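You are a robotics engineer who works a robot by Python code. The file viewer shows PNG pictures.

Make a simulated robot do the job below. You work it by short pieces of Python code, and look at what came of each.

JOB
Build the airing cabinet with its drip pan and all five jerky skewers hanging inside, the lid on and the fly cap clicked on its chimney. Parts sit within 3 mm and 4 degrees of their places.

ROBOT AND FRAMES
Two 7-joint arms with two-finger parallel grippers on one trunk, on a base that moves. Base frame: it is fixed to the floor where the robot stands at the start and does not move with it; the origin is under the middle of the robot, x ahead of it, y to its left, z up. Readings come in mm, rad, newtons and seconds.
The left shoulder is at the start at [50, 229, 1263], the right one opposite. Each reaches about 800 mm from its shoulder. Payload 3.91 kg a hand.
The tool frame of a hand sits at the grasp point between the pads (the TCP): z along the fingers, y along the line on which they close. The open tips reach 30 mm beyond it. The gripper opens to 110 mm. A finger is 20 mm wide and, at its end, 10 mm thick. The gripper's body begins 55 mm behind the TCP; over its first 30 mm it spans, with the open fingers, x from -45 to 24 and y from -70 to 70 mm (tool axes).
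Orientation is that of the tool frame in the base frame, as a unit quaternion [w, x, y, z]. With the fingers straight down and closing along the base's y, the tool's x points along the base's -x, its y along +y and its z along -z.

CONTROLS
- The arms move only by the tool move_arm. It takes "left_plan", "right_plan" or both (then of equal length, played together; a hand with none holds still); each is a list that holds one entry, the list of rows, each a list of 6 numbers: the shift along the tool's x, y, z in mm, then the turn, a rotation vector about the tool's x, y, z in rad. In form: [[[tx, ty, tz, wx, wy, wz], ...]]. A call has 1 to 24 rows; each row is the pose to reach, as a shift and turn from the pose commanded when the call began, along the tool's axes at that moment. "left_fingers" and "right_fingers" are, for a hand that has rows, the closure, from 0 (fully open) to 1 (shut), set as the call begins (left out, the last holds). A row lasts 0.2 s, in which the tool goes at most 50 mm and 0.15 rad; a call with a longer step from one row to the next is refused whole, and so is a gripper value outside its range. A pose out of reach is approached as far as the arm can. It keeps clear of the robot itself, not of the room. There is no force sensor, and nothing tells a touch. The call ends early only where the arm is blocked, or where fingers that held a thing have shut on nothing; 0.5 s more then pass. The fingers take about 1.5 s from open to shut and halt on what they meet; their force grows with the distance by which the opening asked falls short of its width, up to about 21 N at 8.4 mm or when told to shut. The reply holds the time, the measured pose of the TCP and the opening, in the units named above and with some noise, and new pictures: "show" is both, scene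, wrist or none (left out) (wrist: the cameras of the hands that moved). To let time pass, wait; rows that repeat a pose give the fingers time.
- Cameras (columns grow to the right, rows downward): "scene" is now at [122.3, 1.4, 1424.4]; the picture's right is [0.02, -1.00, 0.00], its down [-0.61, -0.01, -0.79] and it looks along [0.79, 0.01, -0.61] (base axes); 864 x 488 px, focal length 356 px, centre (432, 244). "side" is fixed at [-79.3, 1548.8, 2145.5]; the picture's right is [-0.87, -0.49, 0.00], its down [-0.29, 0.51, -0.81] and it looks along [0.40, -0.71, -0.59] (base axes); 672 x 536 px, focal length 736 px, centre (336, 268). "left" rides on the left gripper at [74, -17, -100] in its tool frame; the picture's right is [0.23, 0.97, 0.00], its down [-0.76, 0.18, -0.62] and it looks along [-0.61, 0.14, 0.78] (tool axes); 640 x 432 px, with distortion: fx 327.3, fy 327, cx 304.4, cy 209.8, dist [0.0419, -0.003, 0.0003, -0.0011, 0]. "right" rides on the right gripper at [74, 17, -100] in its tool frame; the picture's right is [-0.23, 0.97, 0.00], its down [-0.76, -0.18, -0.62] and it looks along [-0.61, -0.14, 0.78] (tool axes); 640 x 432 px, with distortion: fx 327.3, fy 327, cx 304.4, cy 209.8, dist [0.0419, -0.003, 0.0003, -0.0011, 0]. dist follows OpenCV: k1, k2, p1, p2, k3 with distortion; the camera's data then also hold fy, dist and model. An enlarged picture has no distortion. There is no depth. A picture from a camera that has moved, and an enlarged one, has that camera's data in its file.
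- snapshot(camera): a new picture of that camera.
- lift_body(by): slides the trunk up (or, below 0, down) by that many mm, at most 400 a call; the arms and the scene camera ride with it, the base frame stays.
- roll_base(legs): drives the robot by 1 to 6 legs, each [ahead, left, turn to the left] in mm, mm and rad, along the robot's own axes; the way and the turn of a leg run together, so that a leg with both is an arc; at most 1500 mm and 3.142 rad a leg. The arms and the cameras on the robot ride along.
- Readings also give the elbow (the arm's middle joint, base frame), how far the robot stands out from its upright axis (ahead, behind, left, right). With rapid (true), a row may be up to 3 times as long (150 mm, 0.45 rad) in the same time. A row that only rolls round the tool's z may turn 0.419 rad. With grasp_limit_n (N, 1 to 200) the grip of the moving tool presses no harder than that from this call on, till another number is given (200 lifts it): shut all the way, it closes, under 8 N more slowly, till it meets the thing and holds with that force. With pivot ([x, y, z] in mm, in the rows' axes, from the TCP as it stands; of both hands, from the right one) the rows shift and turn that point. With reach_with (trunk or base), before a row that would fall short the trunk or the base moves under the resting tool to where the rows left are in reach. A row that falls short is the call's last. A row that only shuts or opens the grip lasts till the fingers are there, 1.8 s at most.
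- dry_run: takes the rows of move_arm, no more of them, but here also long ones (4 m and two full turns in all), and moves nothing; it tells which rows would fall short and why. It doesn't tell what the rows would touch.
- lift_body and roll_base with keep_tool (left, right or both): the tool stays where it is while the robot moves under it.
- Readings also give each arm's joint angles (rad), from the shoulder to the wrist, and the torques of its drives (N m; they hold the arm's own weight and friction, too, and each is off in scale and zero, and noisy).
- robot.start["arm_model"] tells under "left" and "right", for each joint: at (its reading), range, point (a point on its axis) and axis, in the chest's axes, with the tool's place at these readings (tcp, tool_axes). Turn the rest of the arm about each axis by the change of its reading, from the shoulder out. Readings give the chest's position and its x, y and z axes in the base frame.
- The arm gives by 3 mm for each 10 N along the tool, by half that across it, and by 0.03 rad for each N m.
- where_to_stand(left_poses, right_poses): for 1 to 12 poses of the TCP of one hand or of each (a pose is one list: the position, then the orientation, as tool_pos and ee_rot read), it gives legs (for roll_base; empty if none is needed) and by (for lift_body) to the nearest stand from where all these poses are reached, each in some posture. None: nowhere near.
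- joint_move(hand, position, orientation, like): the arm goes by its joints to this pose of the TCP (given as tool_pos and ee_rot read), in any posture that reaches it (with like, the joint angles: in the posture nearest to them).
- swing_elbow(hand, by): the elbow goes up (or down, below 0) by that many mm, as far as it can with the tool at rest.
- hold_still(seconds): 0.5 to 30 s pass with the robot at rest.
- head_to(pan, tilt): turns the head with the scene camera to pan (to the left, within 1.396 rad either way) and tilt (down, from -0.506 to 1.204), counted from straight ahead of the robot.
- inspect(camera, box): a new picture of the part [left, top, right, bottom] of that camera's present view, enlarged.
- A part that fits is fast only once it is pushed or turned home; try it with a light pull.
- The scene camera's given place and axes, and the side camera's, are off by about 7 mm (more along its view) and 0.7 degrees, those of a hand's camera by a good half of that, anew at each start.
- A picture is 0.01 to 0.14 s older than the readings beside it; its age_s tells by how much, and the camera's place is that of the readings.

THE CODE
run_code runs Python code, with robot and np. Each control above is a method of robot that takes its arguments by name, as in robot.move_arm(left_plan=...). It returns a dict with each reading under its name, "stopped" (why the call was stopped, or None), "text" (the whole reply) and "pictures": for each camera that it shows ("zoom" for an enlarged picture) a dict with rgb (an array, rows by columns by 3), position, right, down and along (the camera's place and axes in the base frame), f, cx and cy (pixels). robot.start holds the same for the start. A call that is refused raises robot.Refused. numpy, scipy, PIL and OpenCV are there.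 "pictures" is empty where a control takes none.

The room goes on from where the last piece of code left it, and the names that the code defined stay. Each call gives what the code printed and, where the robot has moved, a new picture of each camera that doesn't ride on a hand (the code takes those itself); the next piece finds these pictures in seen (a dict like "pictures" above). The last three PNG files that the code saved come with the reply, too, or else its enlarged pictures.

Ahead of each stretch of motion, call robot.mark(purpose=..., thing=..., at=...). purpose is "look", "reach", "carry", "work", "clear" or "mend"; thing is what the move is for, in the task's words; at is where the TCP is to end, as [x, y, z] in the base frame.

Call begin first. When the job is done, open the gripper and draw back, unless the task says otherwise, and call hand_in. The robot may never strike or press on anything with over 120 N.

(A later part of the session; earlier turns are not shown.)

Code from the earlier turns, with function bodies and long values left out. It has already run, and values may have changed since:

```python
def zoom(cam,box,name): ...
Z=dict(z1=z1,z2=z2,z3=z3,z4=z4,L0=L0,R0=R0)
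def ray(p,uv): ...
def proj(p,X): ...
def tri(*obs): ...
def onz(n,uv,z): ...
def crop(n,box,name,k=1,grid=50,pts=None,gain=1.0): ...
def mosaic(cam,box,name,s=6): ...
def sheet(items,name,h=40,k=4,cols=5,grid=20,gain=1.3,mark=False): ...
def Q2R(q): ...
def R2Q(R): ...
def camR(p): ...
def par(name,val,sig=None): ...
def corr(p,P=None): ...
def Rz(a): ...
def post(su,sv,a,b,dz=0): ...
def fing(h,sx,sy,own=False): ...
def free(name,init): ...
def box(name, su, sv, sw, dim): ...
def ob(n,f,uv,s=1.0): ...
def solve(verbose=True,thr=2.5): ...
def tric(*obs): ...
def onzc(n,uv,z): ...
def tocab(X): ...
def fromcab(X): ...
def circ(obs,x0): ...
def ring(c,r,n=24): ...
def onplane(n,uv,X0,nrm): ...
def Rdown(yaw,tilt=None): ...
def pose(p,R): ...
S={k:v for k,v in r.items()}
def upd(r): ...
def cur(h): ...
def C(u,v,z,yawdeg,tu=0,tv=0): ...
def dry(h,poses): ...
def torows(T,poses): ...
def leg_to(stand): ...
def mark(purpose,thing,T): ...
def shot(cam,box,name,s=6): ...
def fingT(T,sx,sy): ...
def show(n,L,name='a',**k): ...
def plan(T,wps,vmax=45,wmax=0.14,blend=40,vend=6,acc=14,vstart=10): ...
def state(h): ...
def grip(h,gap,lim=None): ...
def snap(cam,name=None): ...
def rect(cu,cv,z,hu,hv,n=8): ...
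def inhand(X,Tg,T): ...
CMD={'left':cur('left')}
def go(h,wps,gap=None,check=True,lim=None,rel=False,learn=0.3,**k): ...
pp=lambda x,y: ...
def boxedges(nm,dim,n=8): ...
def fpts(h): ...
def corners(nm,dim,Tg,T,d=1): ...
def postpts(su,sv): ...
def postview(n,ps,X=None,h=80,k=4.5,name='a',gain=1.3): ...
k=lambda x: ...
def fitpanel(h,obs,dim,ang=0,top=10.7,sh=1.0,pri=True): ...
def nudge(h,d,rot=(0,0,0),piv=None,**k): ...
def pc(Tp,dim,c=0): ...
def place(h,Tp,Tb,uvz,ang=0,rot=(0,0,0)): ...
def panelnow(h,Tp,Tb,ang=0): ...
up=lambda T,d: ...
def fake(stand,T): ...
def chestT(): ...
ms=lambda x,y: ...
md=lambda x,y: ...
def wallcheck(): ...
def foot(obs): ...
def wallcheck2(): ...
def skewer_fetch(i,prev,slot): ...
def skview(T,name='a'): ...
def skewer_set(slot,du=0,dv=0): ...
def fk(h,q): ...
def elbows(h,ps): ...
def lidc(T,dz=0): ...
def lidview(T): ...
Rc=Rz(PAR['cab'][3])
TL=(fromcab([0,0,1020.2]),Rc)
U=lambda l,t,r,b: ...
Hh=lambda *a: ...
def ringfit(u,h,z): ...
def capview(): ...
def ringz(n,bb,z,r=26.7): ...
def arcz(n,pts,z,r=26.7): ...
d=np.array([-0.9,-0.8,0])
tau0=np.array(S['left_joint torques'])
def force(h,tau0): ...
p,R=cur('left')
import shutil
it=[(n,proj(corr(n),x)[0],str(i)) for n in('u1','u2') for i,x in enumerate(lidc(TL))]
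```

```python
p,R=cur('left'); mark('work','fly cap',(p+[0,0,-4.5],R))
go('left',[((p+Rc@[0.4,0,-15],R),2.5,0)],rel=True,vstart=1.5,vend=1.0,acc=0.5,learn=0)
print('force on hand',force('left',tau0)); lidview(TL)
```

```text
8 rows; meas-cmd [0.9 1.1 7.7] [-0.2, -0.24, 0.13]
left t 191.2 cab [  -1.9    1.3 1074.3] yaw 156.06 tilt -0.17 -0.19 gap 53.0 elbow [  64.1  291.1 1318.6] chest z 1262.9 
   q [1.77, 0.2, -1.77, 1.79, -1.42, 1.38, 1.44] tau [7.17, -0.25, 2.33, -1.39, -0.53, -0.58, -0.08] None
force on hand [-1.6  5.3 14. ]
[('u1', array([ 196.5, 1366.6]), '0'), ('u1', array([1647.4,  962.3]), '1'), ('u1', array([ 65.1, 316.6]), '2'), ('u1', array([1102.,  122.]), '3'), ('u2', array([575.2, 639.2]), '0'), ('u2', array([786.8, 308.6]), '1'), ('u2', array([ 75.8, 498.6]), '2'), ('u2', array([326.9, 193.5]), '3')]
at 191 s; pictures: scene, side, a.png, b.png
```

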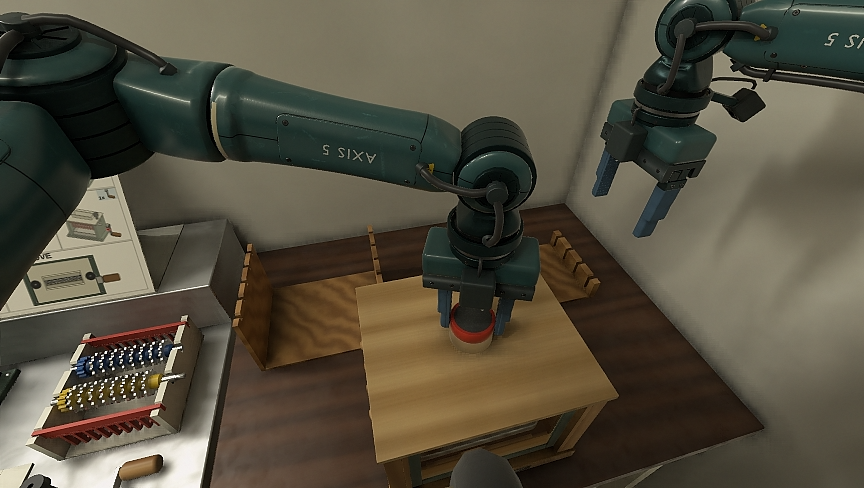

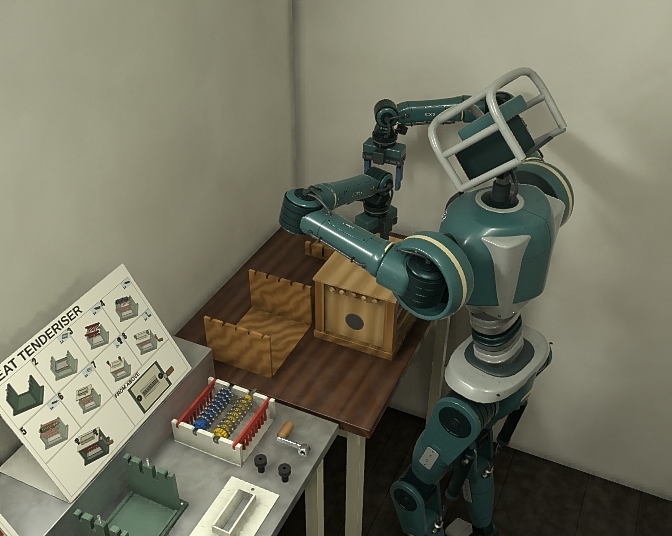

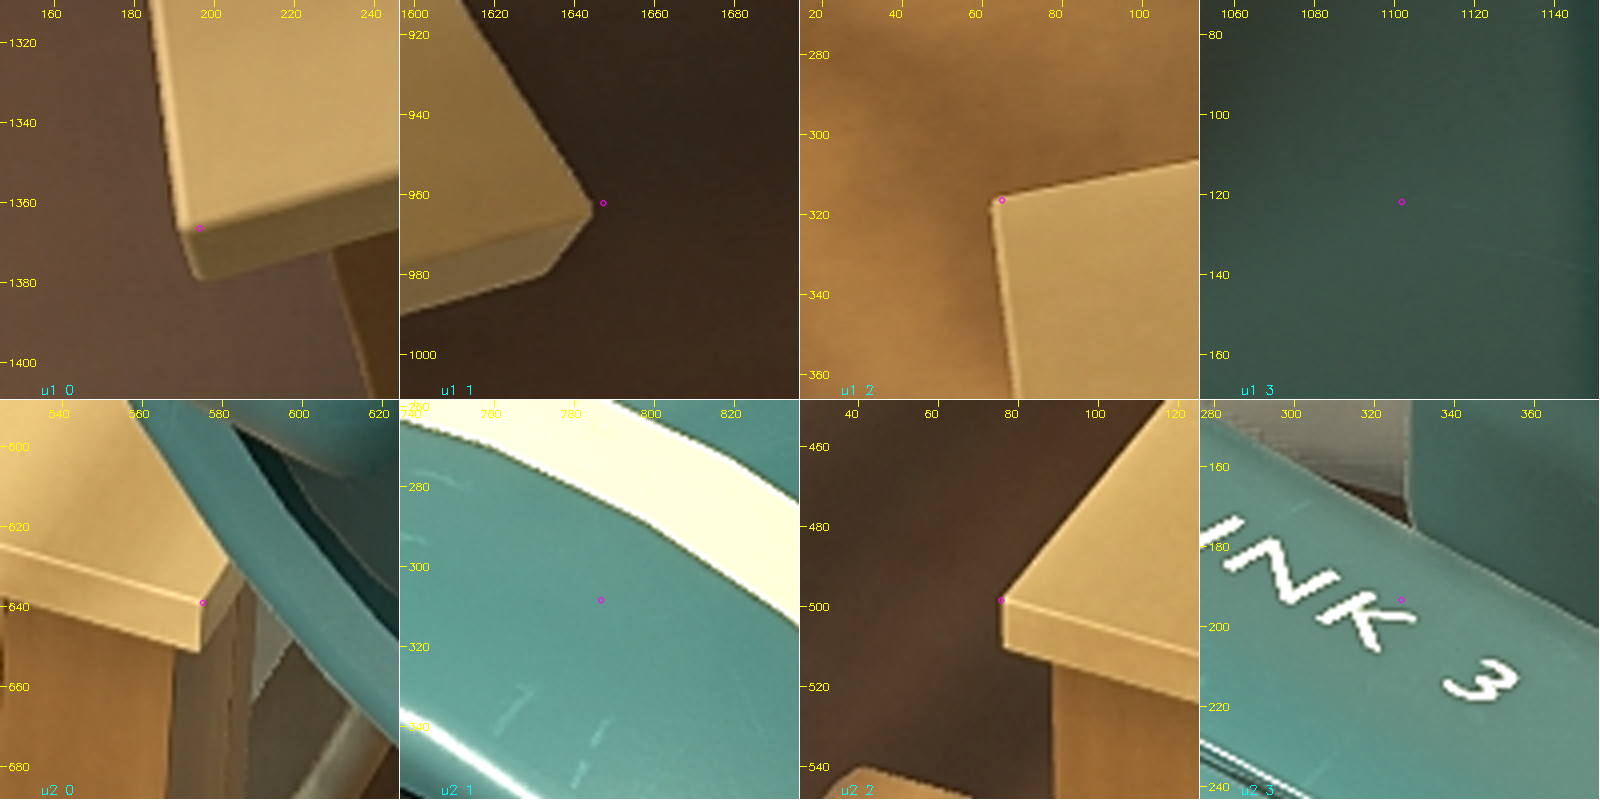

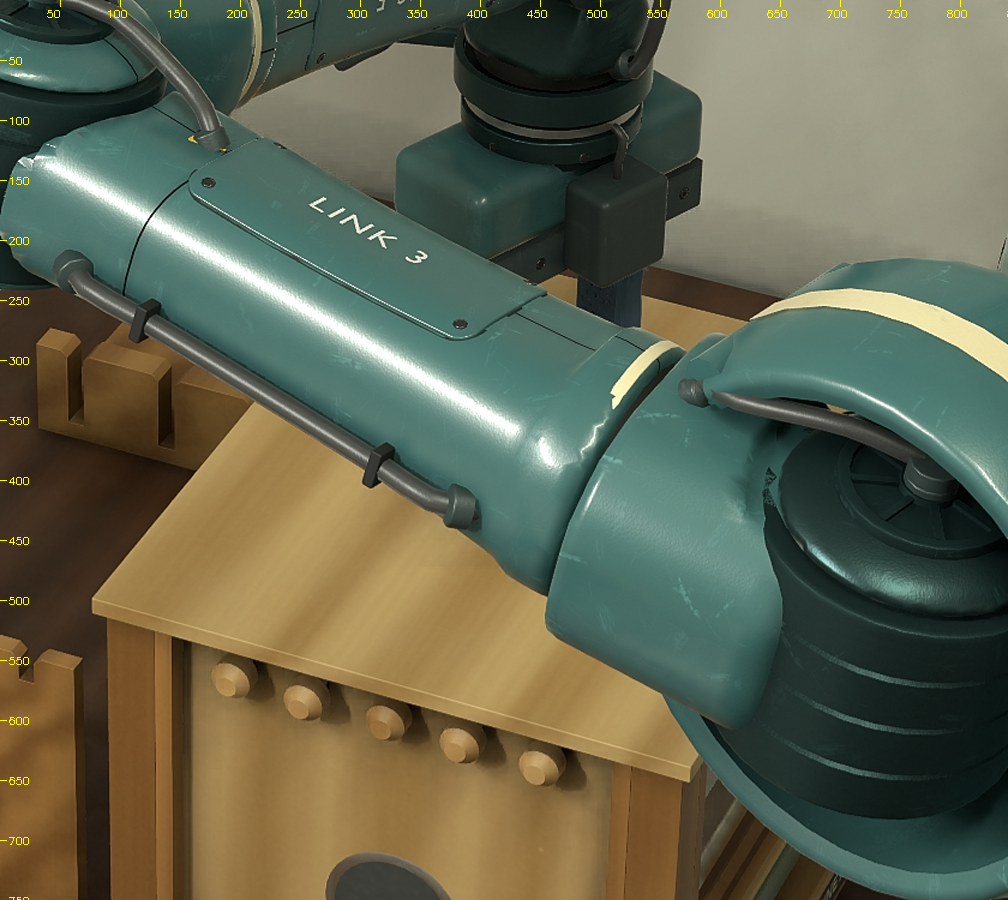

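```python
E=C(110,250,1190,130); mark('clear','fly cap',E)
go('left',[(up(CMD['left'],8),2.2,0),(up(CMD['left'],85),45,28),E],gap=110,vstart=2,vend=8)
lidview(TL)
shot('scene',[345,240,640,488],'f1',s=4); crop('f1',[0,0,2000,2000],'b',1,100,gain=1.2)
shot('side',[300,225,430,365],'f2'); crop('f2',[0,0,2000,2000],'c',1.2,100,gain=1.1)
```

```text
14 rows; meas-cmd [-1.   2.   0.5] [-0.41, -0.05, 0.25]
left t 194.4 cab [ 109.   252.  1190.5] yaw 130.25 tilt -0.41 -0.05 gap 109.8 elbow [   1.2  528.3 1323.6] chest z 1265.3 
   q [1.91, 1.01, -1.6, 1.95, -1.31, 1.74, 0.39] tau [9.82, -1.98, 5.35, -1.53, -0.09, 0.08, 0.05] None
[('u1', array([ 193., 1375.]), '0'), ('u1', array([1646. ,  968.5]), '1'), ('u1', array([ 62.3, 320.8]), '2'), ('u1', array([1100.6,  125. ]), '3'), ('u2', array([575.2, 639.2]), '0'), ('u2', array([786.8, 308.6]), '1'), ('u2', array([ 75.8, 498.6]), '2'), ('u2', array([326.9, 193.5]), '3')]
at 194 s; pictures: scene, side, a.png, b.png, c.png
```

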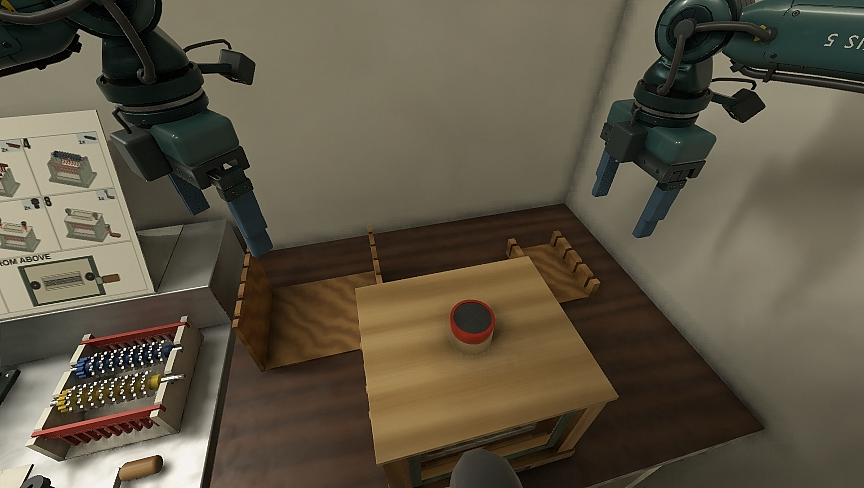

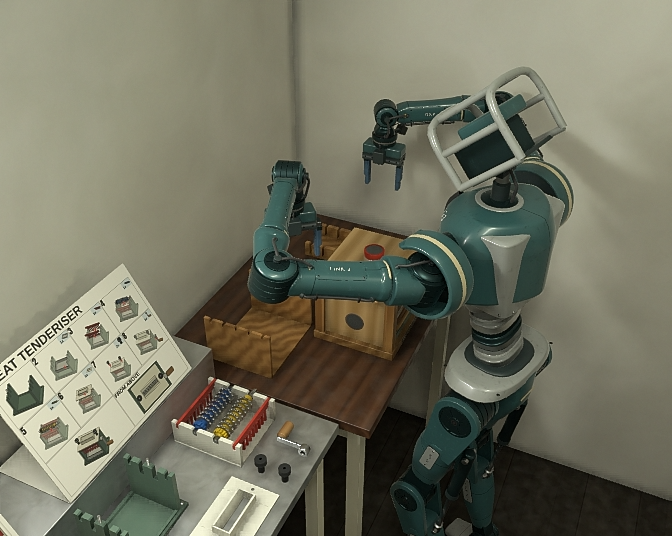

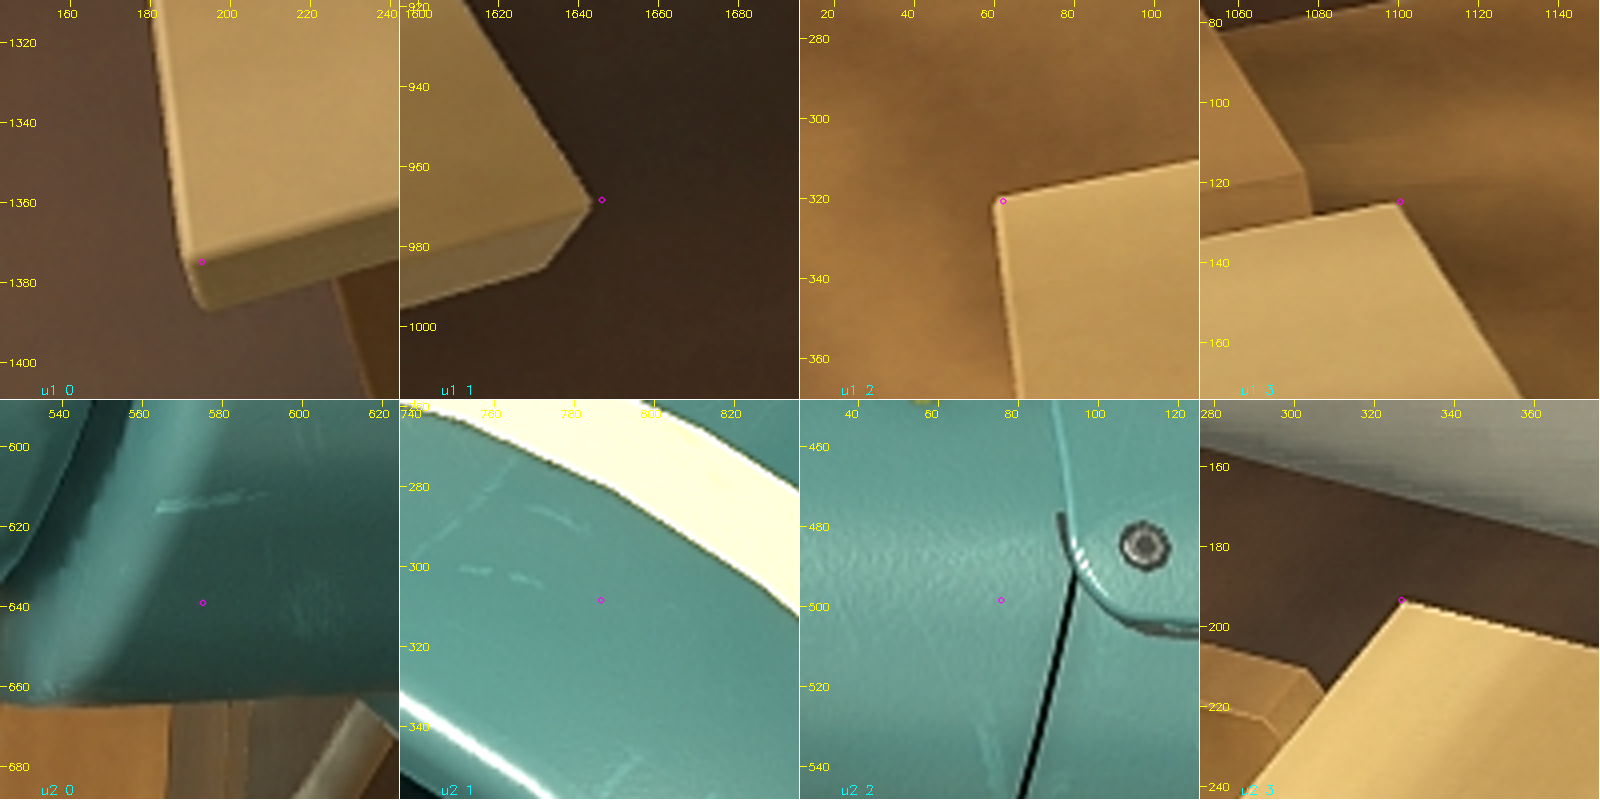

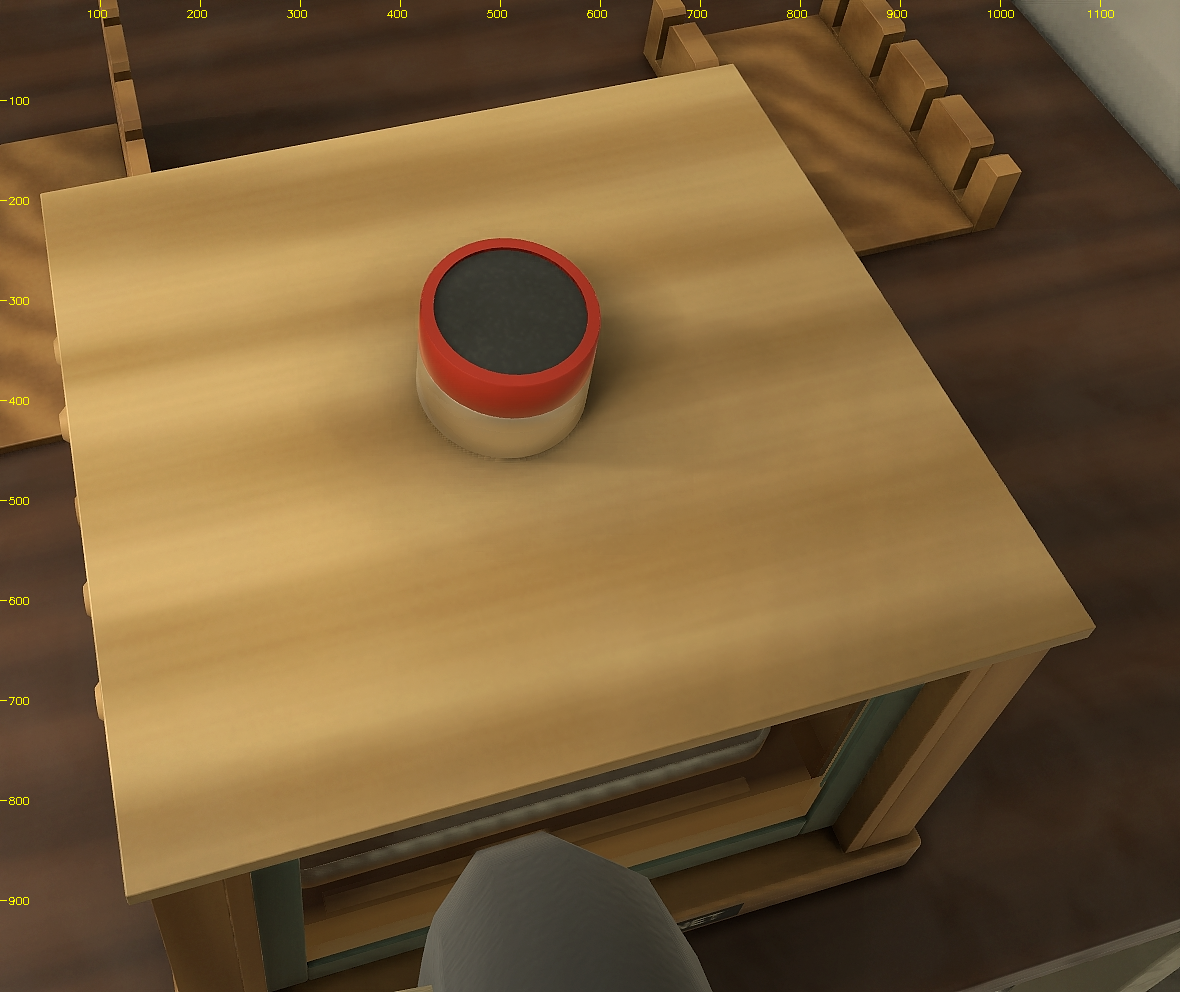

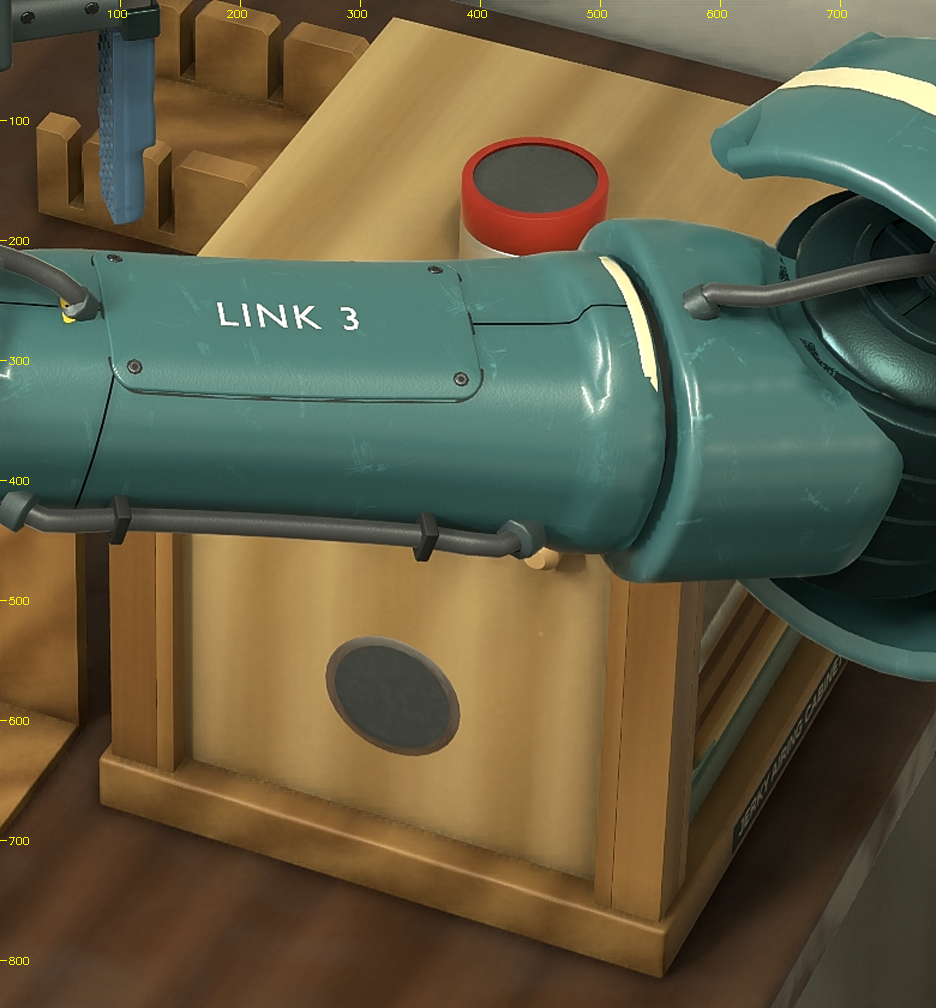

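Request:
hand_in()

```text
Handed in.
```

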